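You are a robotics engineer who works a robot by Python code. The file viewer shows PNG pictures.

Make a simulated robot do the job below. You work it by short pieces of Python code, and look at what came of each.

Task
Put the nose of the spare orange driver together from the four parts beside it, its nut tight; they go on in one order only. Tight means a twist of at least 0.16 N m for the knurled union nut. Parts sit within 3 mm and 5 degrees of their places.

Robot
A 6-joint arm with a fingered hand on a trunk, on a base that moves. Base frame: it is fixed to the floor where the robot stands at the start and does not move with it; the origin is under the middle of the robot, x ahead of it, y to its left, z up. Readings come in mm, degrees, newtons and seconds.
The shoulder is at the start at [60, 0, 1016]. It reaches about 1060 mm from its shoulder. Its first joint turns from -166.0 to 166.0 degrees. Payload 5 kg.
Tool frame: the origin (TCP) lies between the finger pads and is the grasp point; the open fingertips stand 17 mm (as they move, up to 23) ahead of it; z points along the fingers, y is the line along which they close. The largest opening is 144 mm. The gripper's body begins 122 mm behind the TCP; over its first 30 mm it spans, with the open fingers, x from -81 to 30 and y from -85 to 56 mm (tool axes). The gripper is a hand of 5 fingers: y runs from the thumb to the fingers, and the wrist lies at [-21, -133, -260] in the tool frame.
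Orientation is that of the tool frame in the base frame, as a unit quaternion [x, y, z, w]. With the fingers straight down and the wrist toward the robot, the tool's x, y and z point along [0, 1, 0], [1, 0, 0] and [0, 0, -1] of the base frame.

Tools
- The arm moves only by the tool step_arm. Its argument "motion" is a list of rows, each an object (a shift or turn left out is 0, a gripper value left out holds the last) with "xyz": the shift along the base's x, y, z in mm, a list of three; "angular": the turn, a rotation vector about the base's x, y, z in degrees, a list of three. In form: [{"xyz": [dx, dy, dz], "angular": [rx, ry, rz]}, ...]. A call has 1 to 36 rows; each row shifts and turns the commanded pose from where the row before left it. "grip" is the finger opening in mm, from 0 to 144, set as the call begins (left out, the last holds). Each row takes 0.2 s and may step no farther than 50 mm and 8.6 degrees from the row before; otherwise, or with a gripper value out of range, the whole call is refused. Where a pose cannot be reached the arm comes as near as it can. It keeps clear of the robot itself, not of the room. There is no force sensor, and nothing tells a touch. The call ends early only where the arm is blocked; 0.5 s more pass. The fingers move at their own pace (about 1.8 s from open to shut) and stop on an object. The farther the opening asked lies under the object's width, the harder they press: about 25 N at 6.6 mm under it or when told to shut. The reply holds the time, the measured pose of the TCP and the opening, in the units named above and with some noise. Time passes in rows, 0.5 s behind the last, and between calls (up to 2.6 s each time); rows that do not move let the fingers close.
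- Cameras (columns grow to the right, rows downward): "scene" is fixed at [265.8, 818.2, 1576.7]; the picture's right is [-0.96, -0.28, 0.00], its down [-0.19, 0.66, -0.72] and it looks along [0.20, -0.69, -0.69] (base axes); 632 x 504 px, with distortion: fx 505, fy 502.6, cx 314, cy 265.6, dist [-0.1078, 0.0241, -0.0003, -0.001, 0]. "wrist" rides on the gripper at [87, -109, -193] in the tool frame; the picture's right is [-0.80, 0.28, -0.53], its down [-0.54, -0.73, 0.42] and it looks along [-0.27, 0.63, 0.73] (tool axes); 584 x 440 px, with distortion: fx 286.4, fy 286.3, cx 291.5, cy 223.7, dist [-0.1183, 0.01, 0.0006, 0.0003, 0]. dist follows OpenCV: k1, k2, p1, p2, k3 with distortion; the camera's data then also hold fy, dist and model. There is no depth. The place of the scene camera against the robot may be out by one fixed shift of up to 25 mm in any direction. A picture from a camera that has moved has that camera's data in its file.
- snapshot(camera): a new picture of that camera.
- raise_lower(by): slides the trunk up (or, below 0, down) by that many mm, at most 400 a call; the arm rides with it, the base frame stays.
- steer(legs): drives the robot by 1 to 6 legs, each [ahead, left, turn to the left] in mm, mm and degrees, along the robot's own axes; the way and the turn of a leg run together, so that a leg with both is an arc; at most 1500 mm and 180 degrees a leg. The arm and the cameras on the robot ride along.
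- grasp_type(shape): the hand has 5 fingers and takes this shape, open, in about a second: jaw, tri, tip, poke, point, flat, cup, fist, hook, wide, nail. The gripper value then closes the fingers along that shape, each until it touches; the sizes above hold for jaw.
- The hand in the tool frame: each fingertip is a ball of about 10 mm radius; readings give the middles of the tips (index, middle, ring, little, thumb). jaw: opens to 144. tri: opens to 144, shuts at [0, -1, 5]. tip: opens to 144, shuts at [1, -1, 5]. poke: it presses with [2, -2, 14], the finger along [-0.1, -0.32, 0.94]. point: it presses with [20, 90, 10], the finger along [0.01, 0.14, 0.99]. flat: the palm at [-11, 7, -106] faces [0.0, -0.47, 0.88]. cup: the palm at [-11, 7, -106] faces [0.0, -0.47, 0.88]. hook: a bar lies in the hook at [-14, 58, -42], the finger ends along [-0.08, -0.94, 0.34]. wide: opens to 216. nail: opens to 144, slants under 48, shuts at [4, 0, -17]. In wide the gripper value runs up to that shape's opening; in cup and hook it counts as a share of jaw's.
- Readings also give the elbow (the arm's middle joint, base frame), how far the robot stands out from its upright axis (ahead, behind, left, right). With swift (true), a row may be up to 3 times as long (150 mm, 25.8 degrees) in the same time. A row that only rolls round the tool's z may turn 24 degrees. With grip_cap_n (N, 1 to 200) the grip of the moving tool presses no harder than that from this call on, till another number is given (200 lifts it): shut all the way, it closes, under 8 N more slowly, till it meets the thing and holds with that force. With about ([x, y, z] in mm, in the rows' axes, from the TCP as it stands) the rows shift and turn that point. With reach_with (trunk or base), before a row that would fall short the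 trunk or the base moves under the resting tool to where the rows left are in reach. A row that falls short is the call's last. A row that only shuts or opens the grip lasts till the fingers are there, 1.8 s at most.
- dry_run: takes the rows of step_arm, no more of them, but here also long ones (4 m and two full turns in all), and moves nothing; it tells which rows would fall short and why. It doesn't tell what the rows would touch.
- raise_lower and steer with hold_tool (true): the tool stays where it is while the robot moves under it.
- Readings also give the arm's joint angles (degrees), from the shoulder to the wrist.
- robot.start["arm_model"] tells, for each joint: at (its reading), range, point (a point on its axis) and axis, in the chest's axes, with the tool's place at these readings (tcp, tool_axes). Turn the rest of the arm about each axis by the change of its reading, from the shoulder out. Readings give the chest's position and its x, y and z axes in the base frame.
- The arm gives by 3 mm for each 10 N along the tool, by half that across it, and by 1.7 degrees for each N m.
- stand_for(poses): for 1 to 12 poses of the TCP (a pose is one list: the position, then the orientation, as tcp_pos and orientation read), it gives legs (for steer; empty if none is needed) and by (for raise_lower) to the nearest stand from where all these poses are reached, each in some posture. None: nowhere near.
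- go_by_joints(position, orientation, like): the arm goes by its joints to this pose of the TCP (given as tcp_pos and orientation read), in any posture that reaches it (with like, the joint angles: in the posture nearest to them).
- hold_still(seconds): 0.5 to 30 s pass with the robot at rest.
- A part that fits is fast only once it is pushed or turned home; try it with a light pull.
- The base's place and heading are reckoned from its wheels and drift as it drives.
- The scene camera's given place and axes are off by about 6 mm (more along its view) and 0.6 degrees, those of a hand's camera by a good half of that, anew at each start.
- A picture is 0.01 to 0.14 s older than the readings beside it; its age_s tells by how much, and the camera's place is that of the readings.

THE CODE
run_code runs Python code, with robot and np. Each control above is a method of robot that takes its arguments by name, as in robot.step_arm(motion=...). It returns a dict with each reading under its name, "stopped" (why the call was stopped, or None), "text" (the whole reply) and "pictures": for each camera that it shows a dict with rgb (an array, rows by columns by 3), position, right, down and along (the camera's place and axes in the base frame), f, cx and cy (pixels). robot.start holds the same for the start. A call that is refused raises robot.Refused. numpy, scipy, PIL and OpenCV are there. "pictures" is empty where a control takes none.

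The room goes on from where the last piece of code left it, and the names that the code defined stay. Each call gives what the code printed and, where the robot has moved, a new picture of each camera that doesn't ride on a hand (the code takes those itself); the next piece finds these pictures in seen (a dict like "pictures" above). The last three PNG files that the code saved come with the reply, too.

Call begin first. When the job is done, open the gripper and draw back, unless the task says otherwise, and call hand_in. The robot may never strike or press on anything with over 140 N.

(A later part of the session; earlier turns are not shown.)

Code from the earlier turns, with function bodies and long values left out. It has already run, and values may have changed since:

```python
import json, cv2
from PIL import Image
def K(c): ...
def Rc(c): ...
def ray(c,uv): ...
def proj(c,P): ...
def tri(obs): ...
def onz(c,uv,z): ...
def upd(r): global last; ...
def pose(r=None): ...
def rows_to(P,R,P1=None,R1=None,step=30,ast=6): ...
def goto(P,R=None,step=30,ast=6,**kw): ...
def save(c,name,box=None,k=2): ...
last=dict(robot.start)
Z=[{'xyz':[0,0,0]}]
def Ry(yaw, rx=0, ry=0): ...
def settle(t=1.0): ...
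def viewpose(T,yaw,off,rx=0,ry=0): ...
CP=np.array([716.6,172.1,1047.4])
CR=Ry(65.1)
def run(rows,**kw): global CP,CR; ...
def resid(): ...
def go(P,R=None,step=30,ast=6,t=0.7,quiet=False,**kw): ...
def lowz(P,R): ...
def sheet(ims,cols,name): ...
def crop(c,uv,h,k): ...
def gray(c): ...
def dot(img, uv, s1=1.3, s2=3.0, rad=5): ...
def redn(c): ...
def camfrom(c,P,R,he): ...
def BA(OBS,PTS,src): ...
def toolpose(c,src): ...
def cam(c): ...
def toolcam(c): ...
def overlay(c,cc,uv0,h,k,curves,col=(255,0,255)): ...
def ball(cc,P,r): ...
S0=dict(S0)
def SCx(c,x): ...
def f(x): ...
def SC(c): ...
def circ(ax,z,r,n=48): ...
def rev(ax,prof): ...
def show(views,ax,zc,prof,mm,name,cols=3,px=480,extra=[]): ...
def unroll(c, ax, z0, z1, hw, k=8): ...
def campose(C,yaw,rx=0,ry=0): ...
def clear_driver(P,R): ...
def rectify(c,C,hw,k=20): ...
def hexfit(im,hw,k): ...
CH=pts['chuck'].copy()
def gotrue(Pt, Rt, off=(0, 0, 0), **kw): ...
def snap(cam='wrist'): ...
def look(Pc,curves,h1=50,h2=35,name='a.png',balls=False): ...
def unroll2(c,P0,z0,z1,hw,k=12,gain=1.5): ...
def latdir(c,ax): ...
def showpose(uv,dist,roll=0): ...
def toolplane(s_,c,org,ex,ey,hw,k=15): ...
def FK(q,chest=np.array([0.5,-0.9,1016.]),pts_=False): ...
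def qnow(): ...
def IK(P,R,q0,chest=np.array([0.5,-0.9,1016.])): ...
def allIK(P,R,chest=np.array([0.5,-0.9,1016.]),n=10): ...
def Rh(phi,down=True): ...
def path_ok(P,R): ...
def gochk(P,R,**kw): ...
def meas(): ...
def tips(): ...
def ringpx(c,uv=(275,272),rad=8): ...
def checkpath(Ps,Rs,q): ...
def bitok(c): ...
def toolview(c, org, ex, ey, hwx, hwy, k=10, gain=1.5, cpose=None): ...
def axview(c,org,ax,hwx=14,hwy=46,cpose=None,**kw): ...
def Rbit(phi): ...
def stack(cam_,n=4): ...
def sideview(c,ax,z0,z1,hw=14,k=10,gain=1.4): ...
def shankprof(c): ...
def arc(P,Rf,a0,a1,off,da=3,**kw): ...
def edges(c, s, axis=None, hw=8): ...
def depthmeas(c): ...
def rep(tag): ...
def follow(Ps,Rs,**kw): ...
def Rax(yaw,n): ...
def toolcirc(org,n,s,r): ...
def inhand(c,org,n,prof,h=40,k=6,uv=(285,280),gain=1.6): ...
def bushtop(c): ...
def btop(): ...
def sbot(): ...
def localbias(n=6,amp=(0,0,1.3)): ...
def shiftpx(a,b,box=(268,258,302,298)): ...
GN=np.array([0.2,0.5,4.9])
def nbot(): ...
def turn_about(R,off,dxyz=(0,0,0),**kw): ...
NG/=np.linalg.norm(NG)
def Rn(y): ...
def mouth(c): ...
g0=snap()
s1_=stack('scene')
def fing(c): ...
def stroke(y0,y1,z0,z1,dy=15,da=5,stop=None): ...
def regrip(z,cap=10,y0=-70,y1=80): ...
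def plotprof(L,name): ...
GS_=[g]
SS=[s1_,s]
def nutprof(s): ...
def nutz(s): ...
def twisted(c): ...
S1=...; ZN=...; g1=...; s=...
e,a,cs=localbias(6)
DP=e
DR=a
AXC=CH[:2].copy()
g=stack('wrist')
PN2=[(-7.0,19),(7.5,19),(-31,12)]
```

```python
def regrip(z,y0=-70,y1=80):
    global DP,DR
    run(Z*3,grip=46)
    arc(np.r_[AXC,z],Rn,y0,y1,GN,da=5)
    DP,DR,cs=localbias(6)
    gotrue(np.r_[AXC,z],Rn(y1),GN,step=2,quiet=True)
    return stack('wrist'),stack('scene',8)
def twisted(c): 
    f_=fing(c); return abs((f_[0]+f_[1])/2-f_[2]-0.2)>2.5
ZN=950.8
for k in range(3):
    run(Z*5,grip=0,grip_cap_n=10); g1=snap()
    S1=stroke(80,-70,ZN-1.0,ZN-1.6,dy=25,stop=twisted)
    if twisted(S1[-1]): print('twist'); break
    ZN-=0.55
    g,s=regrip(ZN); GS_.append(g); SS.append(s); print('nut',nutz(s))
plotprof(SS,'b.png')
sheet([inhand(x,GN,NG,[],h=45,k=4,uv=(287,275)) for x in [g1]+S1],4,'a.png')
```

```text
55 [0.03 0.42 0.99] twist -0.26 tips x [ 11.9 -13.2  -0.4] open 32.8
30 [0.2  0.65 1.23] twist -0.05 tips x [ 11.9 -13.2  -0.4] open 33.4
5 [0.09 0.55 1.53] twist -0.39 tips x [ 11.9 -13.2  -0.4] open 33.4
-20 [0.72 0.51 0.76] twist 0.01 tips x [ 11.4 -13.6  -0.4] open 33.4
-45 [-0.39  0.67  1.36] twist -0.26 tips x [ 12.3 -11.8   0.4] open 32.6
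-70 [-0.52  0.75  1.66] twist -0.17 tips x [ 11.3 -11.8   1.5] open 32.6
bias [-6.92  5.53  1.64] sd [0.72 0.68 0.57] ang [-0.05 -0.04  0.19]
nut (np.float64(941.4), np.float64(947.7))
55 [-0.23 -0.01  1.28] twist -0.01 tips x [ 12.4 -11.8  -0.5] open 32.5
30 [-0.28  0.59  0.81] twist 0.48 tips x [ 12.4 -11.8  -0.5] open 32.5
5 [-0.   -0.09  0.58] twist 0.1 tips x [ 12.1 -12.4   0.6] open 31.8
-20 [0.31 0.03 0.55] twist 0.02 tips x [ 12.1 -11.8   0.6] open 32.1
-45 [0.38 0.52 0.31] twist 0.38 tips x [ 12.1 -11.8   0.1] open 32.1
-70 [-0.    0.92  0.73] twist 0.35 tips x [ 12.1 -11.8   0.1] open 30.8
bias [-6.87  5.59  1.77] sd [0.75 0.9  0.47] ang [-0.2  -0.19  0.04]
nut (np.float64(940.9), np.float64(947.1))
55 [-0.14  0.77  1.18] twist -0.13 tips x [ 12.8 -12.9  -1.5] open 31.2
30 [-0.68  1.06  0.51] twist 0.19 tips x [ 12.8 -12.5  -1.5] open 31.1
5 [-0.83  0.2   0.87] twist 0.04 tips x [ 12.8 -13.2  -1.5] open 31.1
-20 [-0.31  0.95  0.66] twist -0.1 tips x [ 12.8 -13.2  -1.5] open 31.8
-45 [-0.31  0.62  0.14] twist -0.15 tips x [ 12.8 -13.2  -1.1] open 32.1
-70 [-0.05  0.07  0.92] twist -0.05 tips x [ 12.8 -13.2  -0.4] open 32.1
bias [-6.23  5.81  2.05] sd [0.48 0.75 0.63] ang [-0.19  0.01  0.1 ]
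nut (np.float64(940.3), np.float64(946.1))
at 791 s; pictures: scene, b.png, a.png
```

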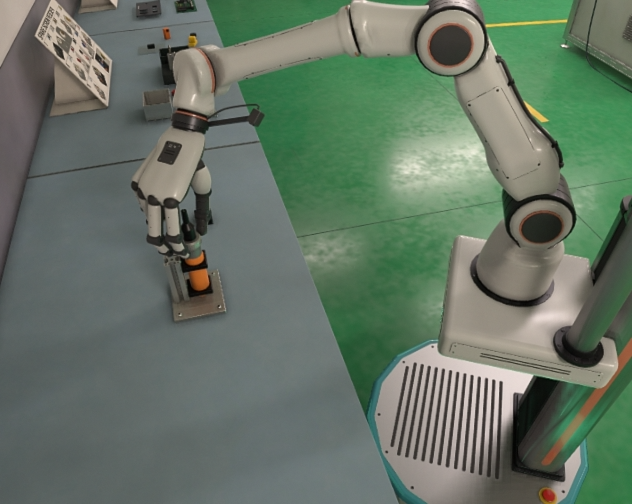

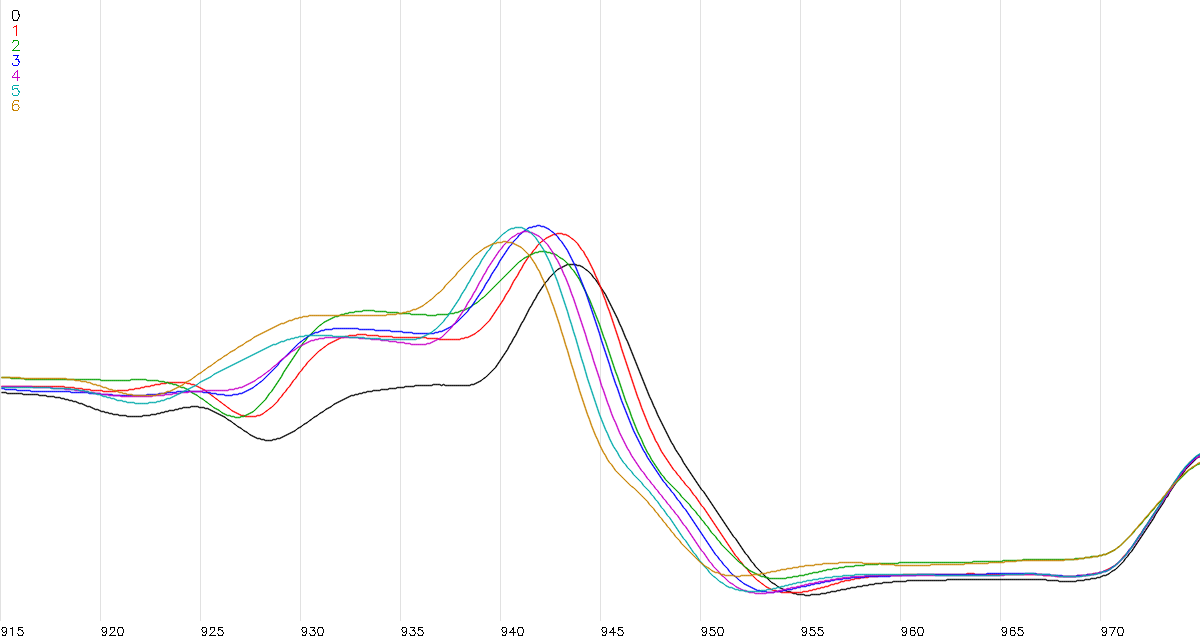

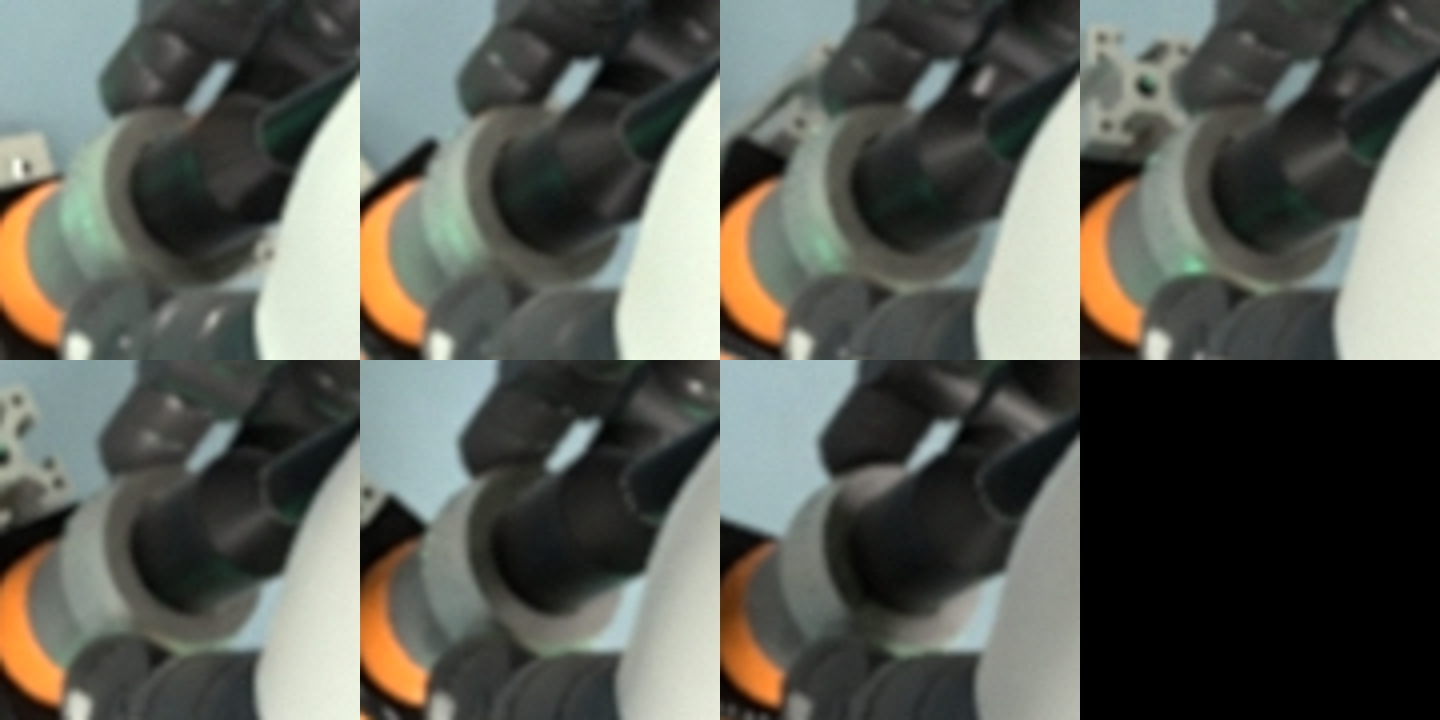

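```python
for k in range(2):
    run(Z*5,grip=0,grip_cap_n=10); g1=snap()
    S1=stroke(80,-70,ZN-1.0,ZN-1.6,dy=15,stop=twisted)
    if twisted(S1[-1]): print('twist'); break
    ZN-=0.55
    g,s=regrip(ZN); GS_.append(g); SS.append(s); print('nut',nutz(s))
plotprof(SS[-5:],'b.png')
sheet([inhand(x,GN,NG,[],h=45,k=4,uv=(287,275)) for x in [g1]+S1],4,'a.png')
```

```text
65 [-0.1  -0.31 -0.7 ] twist 0.14 tips x [ 13.1 -12.6  -0.2] open 33.2
50 [-0.13 -0.12 -0.4 ] twist 0.21 tips x [ 13.1 -12.6  -0.2] open 32.8
35 [-0.96  0.1  -0.24] twist 0.11 tips x [ 13.1 -12.1  -0.2] open 32.7
20 [-0.23  0.36  0.04] twist 0.07 tips x [ 13.1 -12.1  -0.2] open 32.7
5 [-0.51  0.17  0.28] twist -0.07 tips x [ 13.1 -12.5   0.9] open 32.7
-10 [-0.69  0.94  0.24] twist 0.11 tips x [ 13.1 -12.5   0.9] open 32.4
-25 [-0.64  0.62  0.01] twist 0.25 tips x [ 13.1 -11.8   0.9] open 32.4
-40 [-0.77  0.84  0.35] twist 0.19 tips x [ 13.1 -11.8   0.9] open 32.3
-55 [0.39 1.57 0.55] twist 0.15 tips x [ 13.4 -11.8  -0.4] open 33.5
-70 [0.04 1.23 0.92] twist -0.09 tips x [ 13.4 -11.8  -0.4] open 33.7
bias [-6.86  5.39  1.34] sd [0.41 0.7  0.72] ang [-0.32  0.3  -0.13]
nut (np.float64(940.0), np.float64(946.3))
65 [0.19 0.36 1.36] twist -0.1 tips x [ 12.8 -12.2   0.7] open 31.2
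50 [0.47 0.34 1.43] twist -0.26 tips x [ 13.6 -12.2   1.1] open 31.2
35 [-0.21 -0.18  1.2 ] twist 0.06 tips x [ 13.6 -12.7   1.1] open 31.2
20 [ 0.05 -0.18  0.45] twist 0.05 tips x [ 11.6 -12.7   0.6] open 29.4
5 [0.32 0.37 1.29] twist -0.2 tips x [ 11.6 -11.8   0.6] open 29.2
-10 [0.46 1.44 1.72] twist -0.25 tips x [ 12.7 -13.   -0.3] open 28.8
-25 [0.1  0.55 1.4 ] twist -0.23 tips x [ 12.6 -13.    0.2] open 28.8
-40 [-0.01  1.09  1.09] twist -0.08 tips x [ 12.6 -13.    0.2] open 28.7
-55 [1.04 1.2  0.91] twist -0.1 tips x [ 13. -13.   0.] open 28.8
-70 [0.39 0.71 0.44] twist -0.14 tips x [ 13. -13.   0.] open 29.0
bias [-6.78  5.66  0.83] sd [1.06 0.64 0.5 ] ang [-0.45 -0.03  0.2 ]
nut (np.float64(939.4), np.float64(945.6))
at 840 s; pictures: scene, b.png, a.png
```

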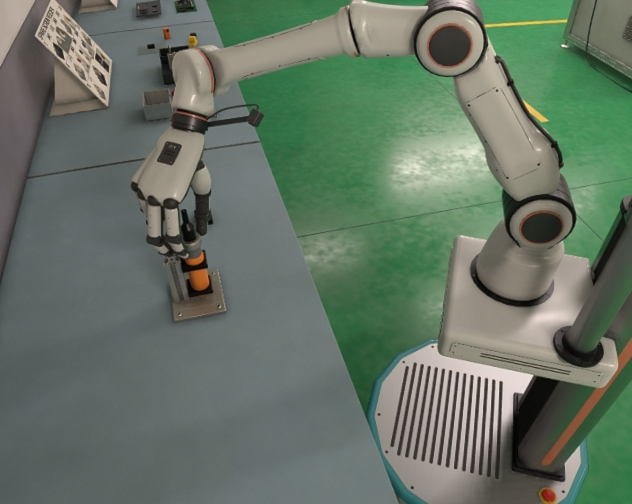

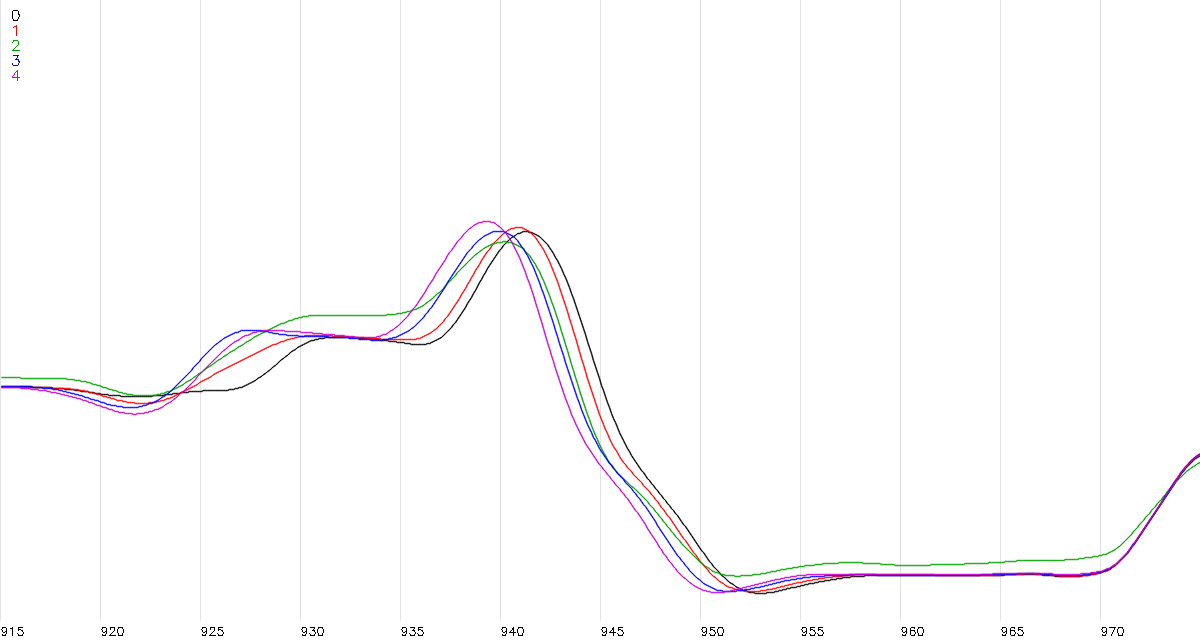

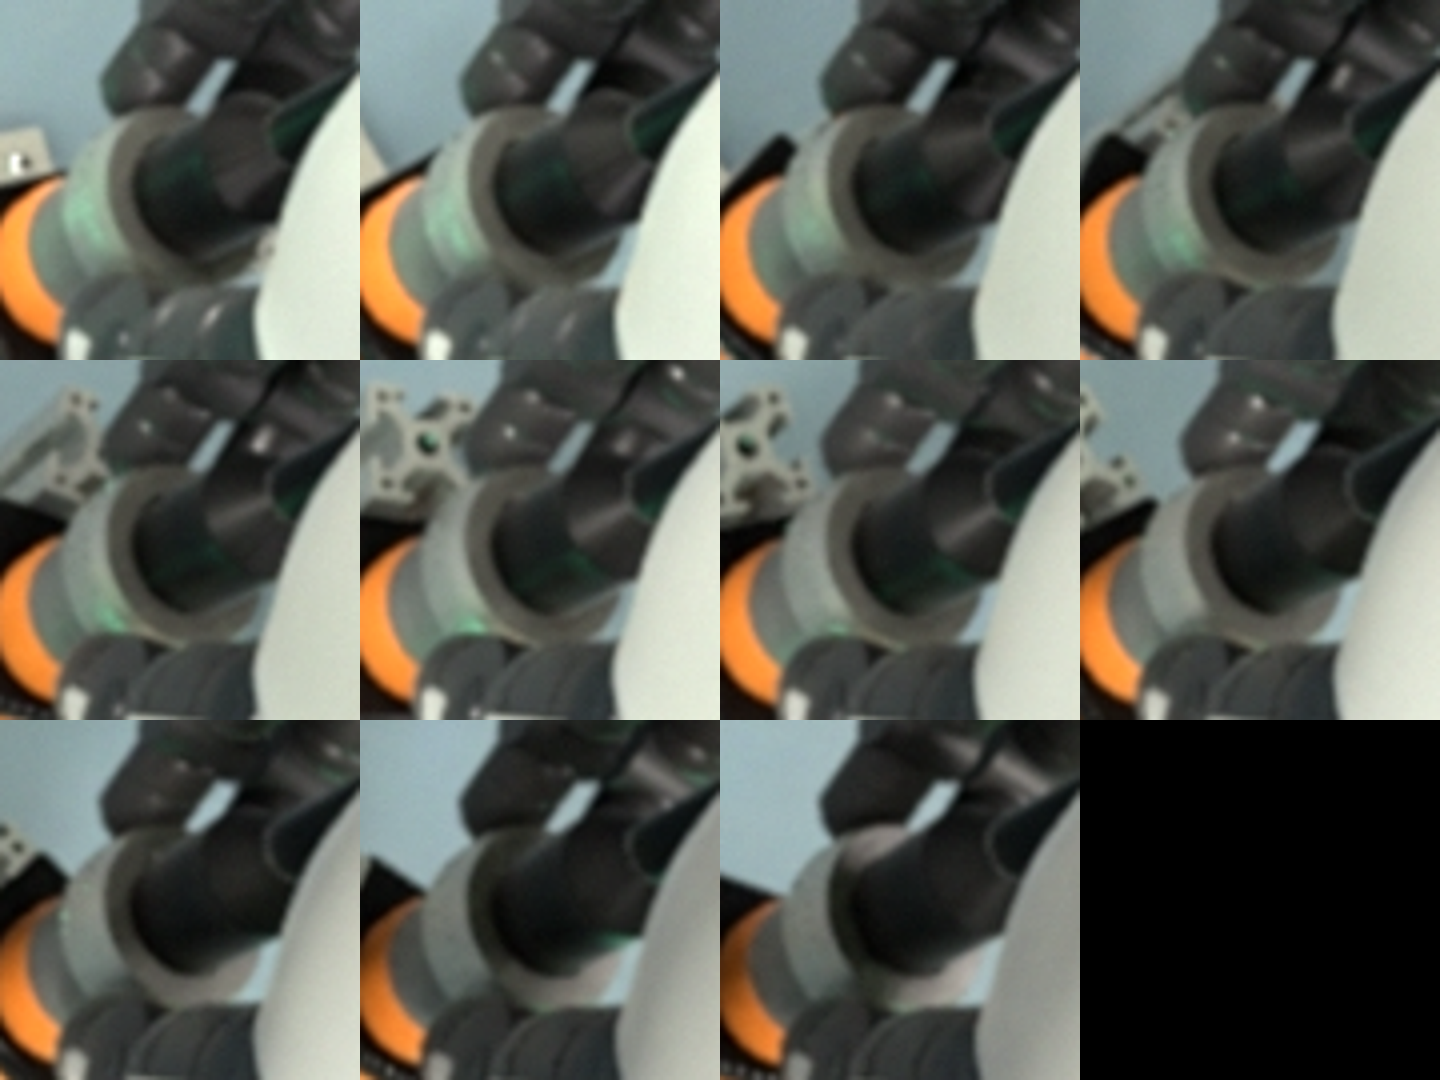

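```python
for k in range(2):
    run(Z*5,grip=0,grip_cap_n=10); g1=snap()
    S1=stroke(80,-70,ZN-0.8,ZN-1.2,dy=15,stop=twisted)
    if twisted(S1[-1]): print('twist'); break
    ZN-=0.5
    g,s=regrip(ZN); GS_.append(g); SS.append(s); print('nut',nutz(s))
plotprof(SS[-5:],'b.png')
sheet([inhand(x,GN,NG,[],h=45,k=4,uv=(287,275)) for x in [g1]+S1],4,'a.png')
```

```text
65 [-0.79 -0.47  1.18] twist 0.23 tips x [ 12.1 -12.5  -0.3] open 31.9
50 [-0.3  -0.22  0.52] twist 0.26 tips x [ 12.1 -12.5  -0.3] open 32.5
35 [-0.11  0.06  0.18] twist 0.29 tips x [ 12.1 -12.5  -0.3] open 32.5
20 [-0.19  0.43  0.51] twist 0.33 tips x [ 12.1 -12.5   1. ] open 31.3
5 [-0.12  0.39  1.26] twist 0.07 tips x [ 12.1 -13.2   1. ] open 31.3
-10 [-0.65  0.81  1.54] twist 0.08 tips x [ 13.4 -13.2  -1.1] open 29.7
-25 [-0.93  0.04  1.37] twist 0.1 tips x [ 13.4 -13.2   0.3] open 30.3
-40 [-0.23  0.47  1.81] twist -0.05 tips x [ 13.4 -13.2   0.3] open 30.4
-55 [-1.33  0.63  0.94] twist 0.48 tips x [ 13.4 -13.2   1.2] open 30.4
-70 [-0.37  0.75  1.13] twist -0.01 tips x [ 13.4 -13.2   1.2] open 30.4
bias [-6.21  5.69  1.82] sd [0.36 0.38 0.86] ang [-0.36 -0.02 -0.09]
nut (np.float64(939.0), np.float64(945.1))
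65 [-0.26 -0.42 -0.24] twist 0.13 tips x [ 13.7 -11.9  -0.5] open 30.6
50 [-0.34  0.1  -0.13] twist 0.01 tips x [ 13.7 -12.   -0.5] open 30.4
35 [-0.75  0.12 -0.05] twist -0.28 tips x [ 13.7 -12.4  -0.5] open 30.4
20 [-0.39 -0.48 -0.35] twist 0.19 tips x [ 13.7 -11.9   0.8] open 30.4
5 [-1.13  0.11 -0.57] twist 0.11 tips x [ 13.7 -12.1   0.8] open 30.4
-10 [-0.73  1.3   0.55] twist 0.55 tips x [ 13.9 -12.1   0.1] open 30.4
-25 [-0.39 -0.62  0.99] twist 0.26 tips x [ 12.5 -12.3  -1.2] open 29.1
-40 [-0.3 -0.3  0.5] twist 0.21 tips x [ 12.5 -12.3   0. ] open 29.3
-55 [-1.58  0.1   0.52] twist 0.24 tips x [ 12.6 -12.3  -1.1] open 29.2
-70 [0.79 0.32 0.02] twist 0.38 tips x [ 11.7 -12.3   2.6] open 29.2
twist
at 877 s; pictures: scene, b.png, a.png
```

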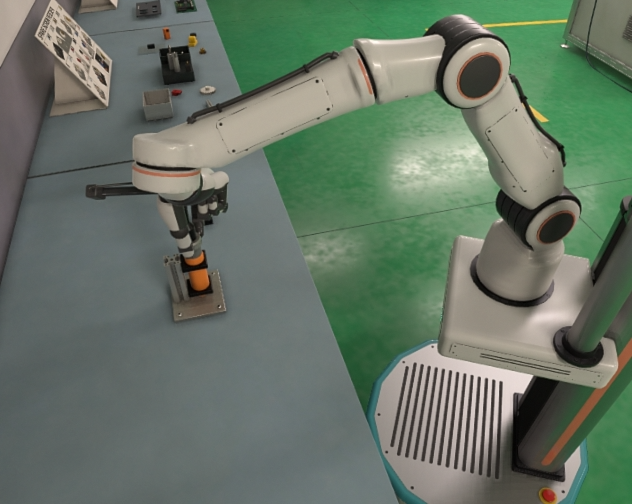

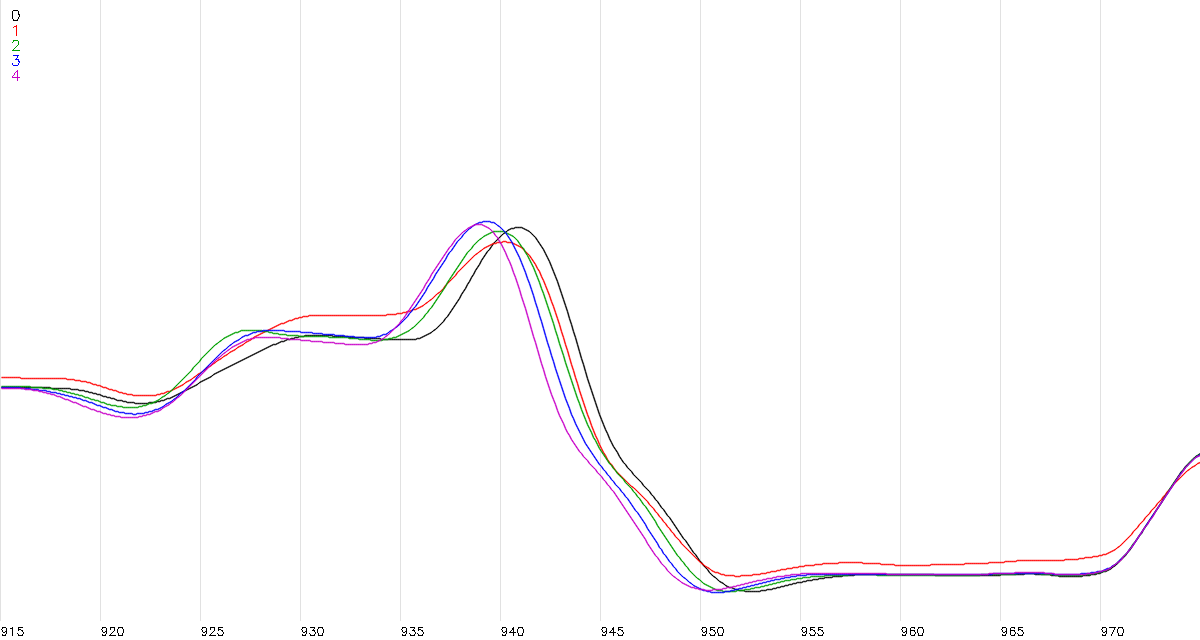

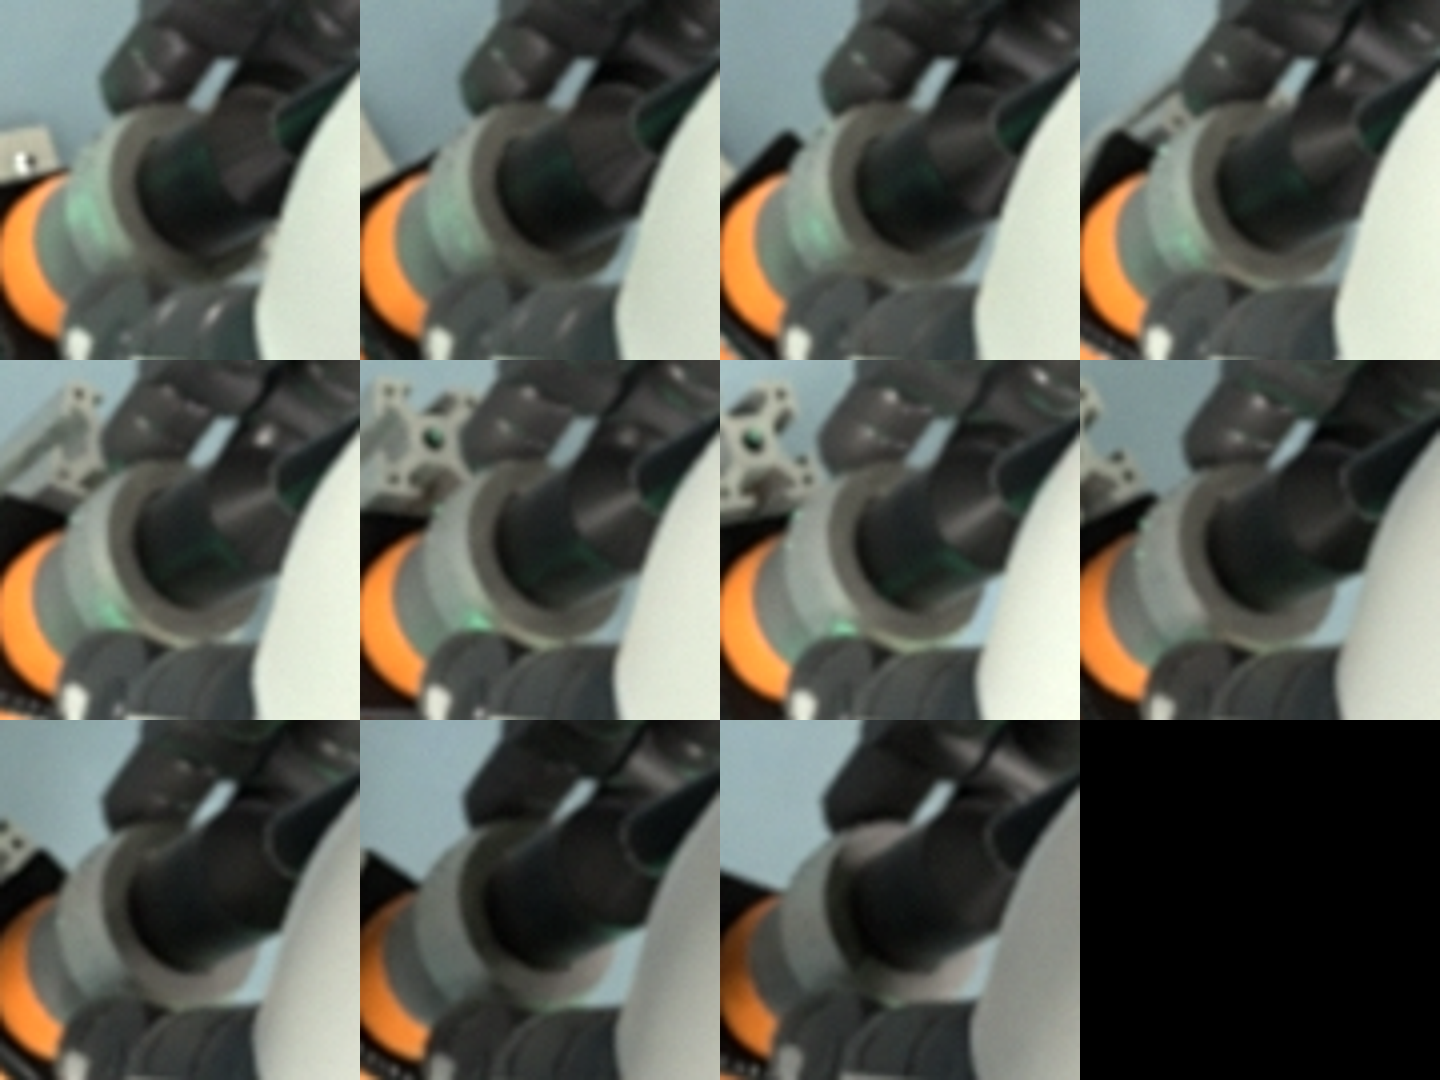

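```python
g,s=regrip(ZN-0.3,y1=75); SS.append(s); print('nut',nutz(s))
def twistrun(y0,y1,z,dy=2.5):
    ys=np.arange(y0,y1-0.01,-dy); out=[]
    for i in range(1,len(ys)):
        arc(np.r_[AXC,z],Rn,ys[i-1],ys[i],GN,da=2.5); run(Z); e_,c=meas(); c['yaw']=ys[i]
        c['tw']=np.mean([np.degrees((toolpose(c,s)[1]*(CR*DR).inv()).as_rotvec())[2] for s in ('read','cam')]); c['e']=e_-DP
        out.append(c)
    return out
ZT=ZN-0.3
D0=twistrun(75,40,ZT)
arc(np.r_[AXC,ZT],Rn,40,80,GN,da=4); arc(np.r_[AXC,ZT],Rn,80,75,GN,da=2.5)
run(Z*5,grip=0,grip_cap_n=12); g1=snap()
D1=twistrun(75,40,ZT)
for a_,b_ in zip(D0,D1): print(a_['yaw'],round(a_['tw'],2),round(b_['tw'],2),b_['e'],fing(b_),b_['opening'])
print(np.mean([x['tw'] for x in D0[4:]]),np.mean([x['tw'] for x in D1[4:]]))
sheet([inhand(x,GN,NG,[],h=45,k=4,uv=(287,275)) for x in [g1]+D1[1::2]],4,'a.png')
```

```text
bias [-6.3   5.66  2.05] sd [1.   0.69 0.53] ang [-0.39  0.11 -0.17]
nut (np.float64(938.7), np.float64(944.9))
72.5 0.02 0.09 [-0.99  0.3   0.06] [ 12.6 -11.5  -1. ] 31.3
70.0 0.07 0.47 [-1.02 -0.12 -0.81] [ 13.6 -11.5  -1. ] 31.8
67.5 -0.04 0.54 [-1.36  0.01 -0.38] [ 13.6 -11.5  -1.7] 31.8
65.0 -0.03 0.66 [-0.81  0.47 -0.33] [ 13.6 -11.5  -1.1] 32.0
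62.5 0.06 0.49 [-1.31  1.19  0.03] [ 12.7 -11.5   2.7] 32.0
60.0 0.03 0.34 [-1.74  1.19 -0.58] [ 12.7 -11.5   2.1] 32.1
57.5 0.01 0.47 [-1.33  1.9  -0.3 ] [ 12.7 -11.5   0.8] 32.2
55.0 0.0 0.2 [-1.4   1.46  0.  ] [ 12.7 -11.5   0.8] 32.3
52.5 0.09 -0.06 [-1.13  1.26 -1.42] [ 12.7 -11.5   0.1] 32.3
50.0 -0.0 0.37 [-0.81  0.46 -1.66] [ 12.7 -11.5   0.1] 32.1
47.5 -0.01 0.17 [-0.87  0.13 -1.27] [ 12.7 -11.5  -1.6] 32.1
45.0 -0.07 0.44 [-0.92 -0.32 -0.62] [ 12.7 -11.9  -1.6] 32.2
42.5 -0.12 0.46 [-0.05  0.22 -0.63] [ 12.7 -11.9  -1.6] 32.3
40.0 -0.07 0.64 [-0.93 -0.11 -1.09] [ 12.7 -11.9  -1.6] 33.0
-0.007469073086748923 0.351537220174167
at 920 s; pictures: scene, a.png
```

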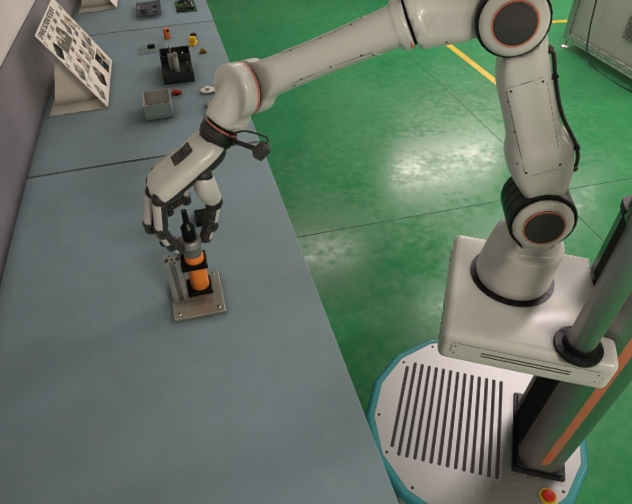

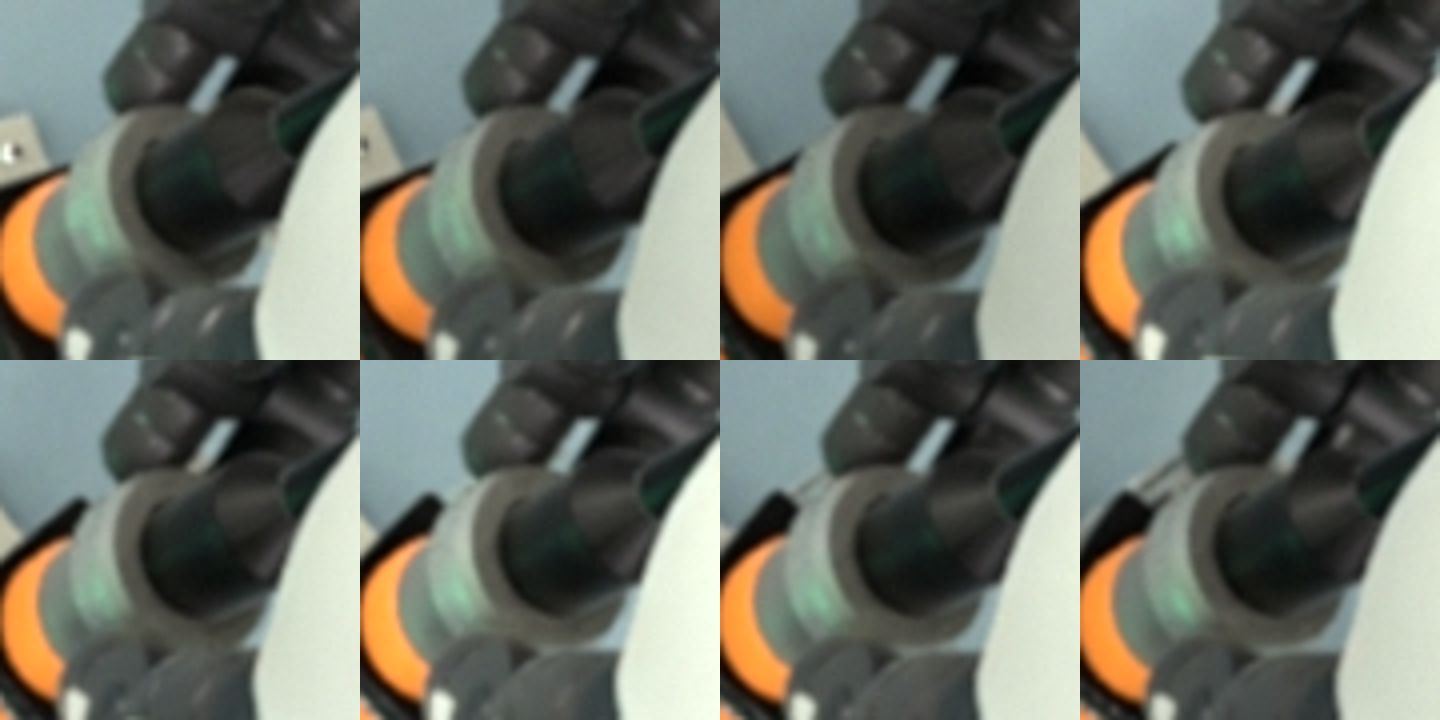

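```python
g,s=regrip(ZT,y0=40,y1=75); SS.append(s); print('nut',nutz(s))
arc(np.r_[AXC,ZT],Rn,75,79,GN,da=2); arc(np.r_[AXC,ZT],Rn,79,75,GN,da=2)
run(Z*5,grip=0,grip_cap_n=17); g1=snap()
D2=[]
for y in np.arange(75,50,-2.5):
    D2+=twistrun(y,y-2.5,ZT); b_=D2[-1]; print(b_['yaw'],round(b_['tw'],2),b_['e'],fing(b_),b_['opening'])
    if len(D2)>1 and (D2[-1]['tw']+D2[-2]['tw'])/2>0.85: break
yl=D2[-1]['yaw']
run(Z*4,grip=50); print(last['opening'],resid())
go(CP+[0,0,100],step=10)
c=stack('wrist'); s=stack('scene',8); SS.append(s); print('nut',nutz(s))
sheet([sideview(x,CH,905,1035,28,7,1.6) for x in (c,s)],2,'a.png')
```

```text
bias [-5.96  5.07  1.77] sd [0.62 0.61 0.95] ang [-0.06 -0.01 -0.1 ]
nut (np.float64(938.7), np.float64(945.0))
72.5 0.3 [-0.5   1.05  0.71] [ 12.5 -11.8  -0.9] 30.0
70.0 0.34 [-0.21  1.69  0.5 ] [ 12.5 -11.9  -1.8] 29.7
67.5 0.82 [-0.91  1.84  0.61] [ 12.5 -11.9  -1.8] 29.7
65.0 0.72 [-0.34  1.05  0.14] [ 13.3 -11.9  -2.1] 30.6
62.5 0.85 [-1.33  1.46 -0.25] [ 11.7 -11.9   5.3] 32.2
60.0 0.54 [-2.27  1.67 -0.36] [ 11.7 -12.6   3. ] 32.2
57.5 0.6 [-2.63  2.05 -0.53] [ 11.7 -12.6   0.8] 31.9
55.0 0.6 [-3.22  2.13  0.02] [ 13.  -12.6   0.3] 31.6
52.5 0.62 [-2.58  1.6  -0.03] [ 13.  -12.6  -1.4] 31.6
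50.0 0.45 [-1.97  2.01  0.23] [ 13.  -12.6   0. ] 31.1
51.0 (array([-5.14,  4.98,  2.14]), array([-0.02, -0.17,  0.33]))
cmd [ 671.14  184.32 1050.36] res [-4.94  4.88  1.04] [-0.02 -0.17  0.33] open 51.0
nut (np.float64(938.7), np.float64(945.1))
at 945 s; pictures: scene, a.png
```

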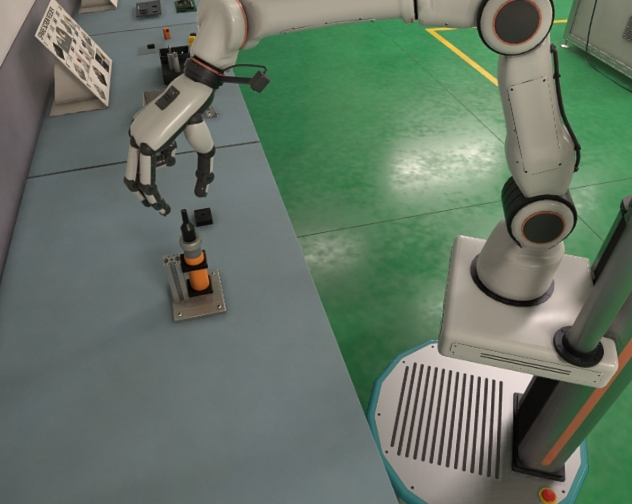

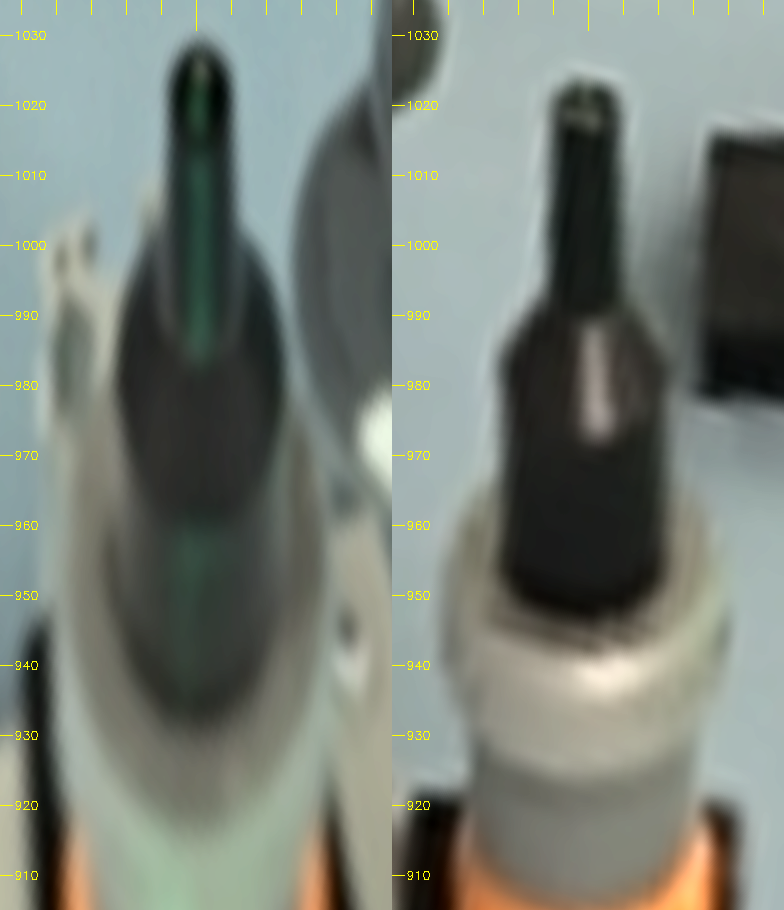

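```python
go(CP+[0,0,70],step=20,t=0)
DP=np.array([-5.5,5,1.5])
P,R=viewpose(np.r_[CH[:2],975],30,[10,-20,170],0,-32); print(P,lowz(P,R))
gochk(P,R)
c=stack('wrist')
gochk([530,0,1180],Ry(10))
upd(robot.grasp_type(shape='jaw')); run(Z*3,grip=144,grip_cap_n=200); settle(2)
s=stack('scene',8); print('nut',nutz(s),last['opening'])
im=sideview(c,CH,905,1040,30,7,1.5)
Image.fromarray(im).save('a.png')
sheet([crop(x,(205,250),80,4) for x in (S0,s)],2,'b.png')
show([c,s],CH,975,[(1019.3,5),(954.6,19),(940,19)],55,'c.png',cols=2,px=650)
```

```text
cmd [ 671.14  184.32 1120.36] res [-6.24  4.18  2.04] [-0.02 -0.17  0.33] open 51.0
[ 641.87  270.72 1124.47] 1092.8813444664927
cmd [ 641.87  270.72 1124.47] res [-6.17  5.38  0.93] [0.1  0.09 0.25] open 51.0
   q [-37.9   8.9  86.6 -55.4  62.   -4.8]
cmd [ 530.    0. 1180.] res [-4.9  2.6  2.6] [-0.12 -0.5   0.07] open 50.9
   q [  6.8 -17.3 101.9  -7.8  70.1 -38.9]
nut (np.float64(938.7), np.float64(945.1)) 141.4
at 956 s; pictures: scene, a.png, b.png, c.png
```

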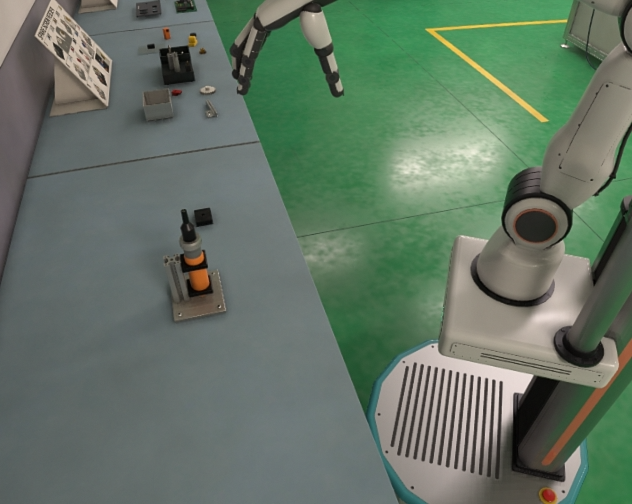

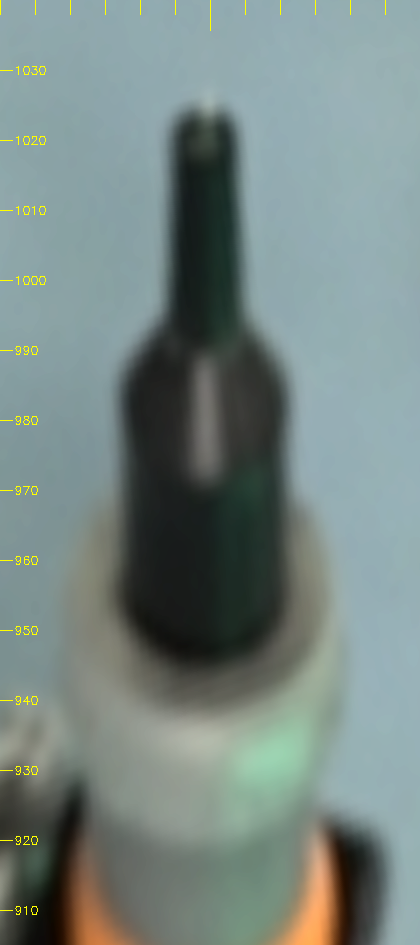

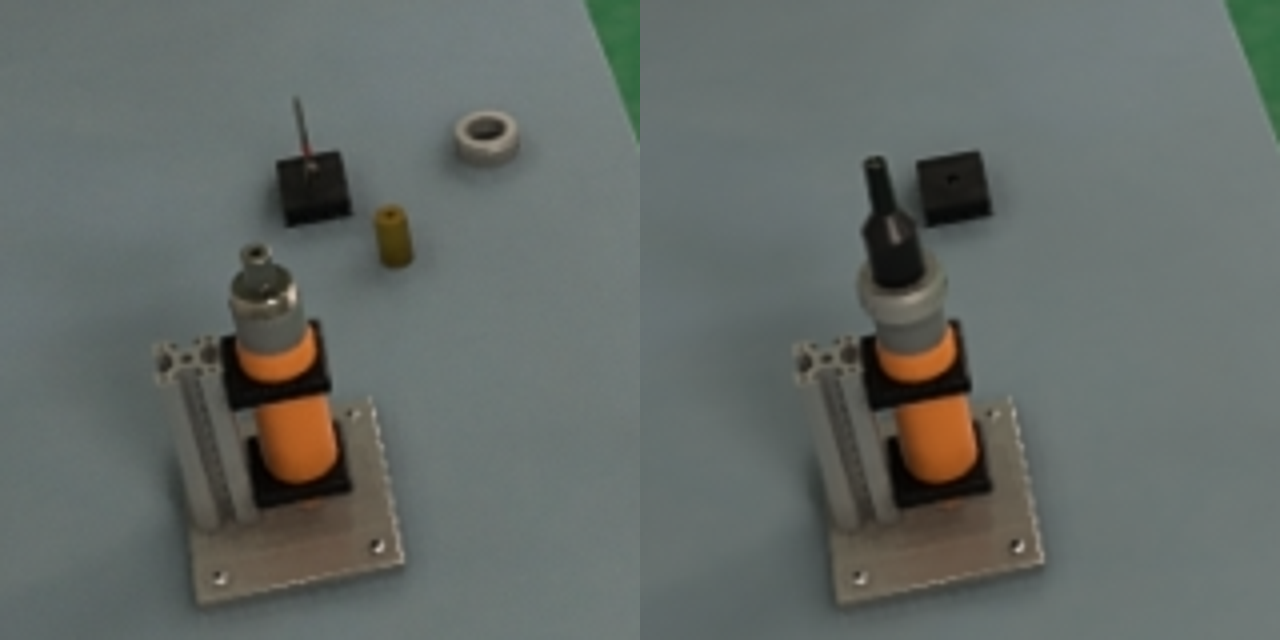

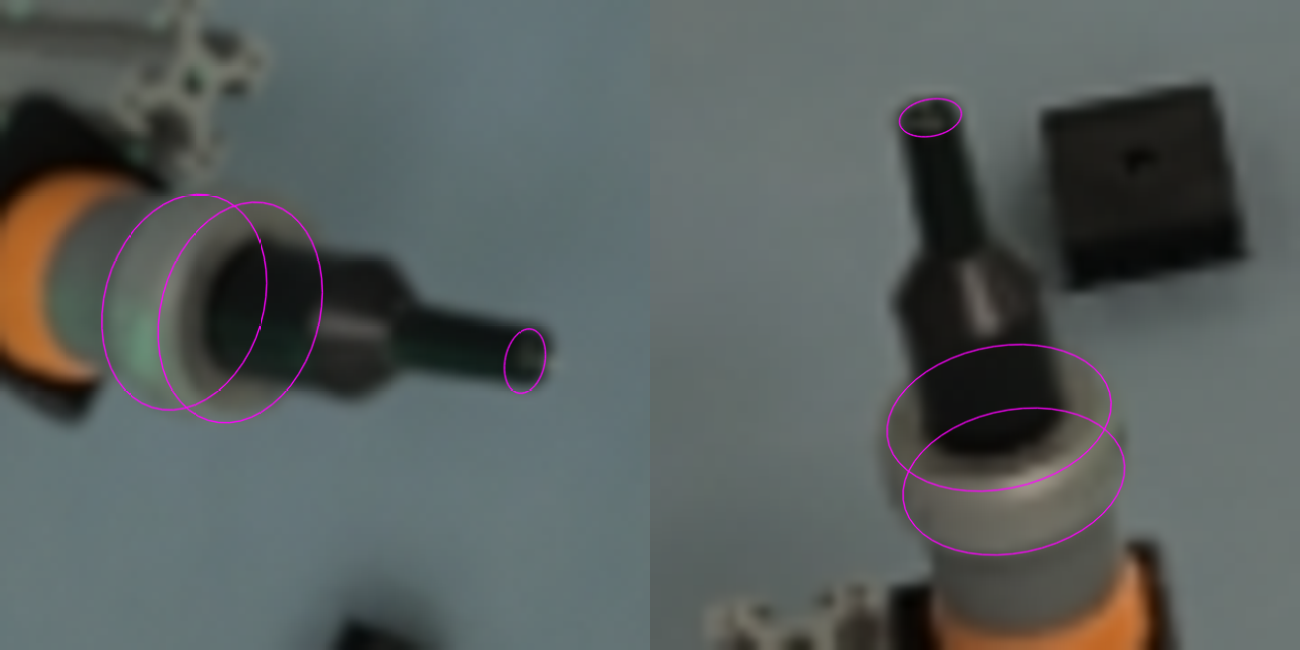

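Request:
hand_in()

```text
Handed in.
```

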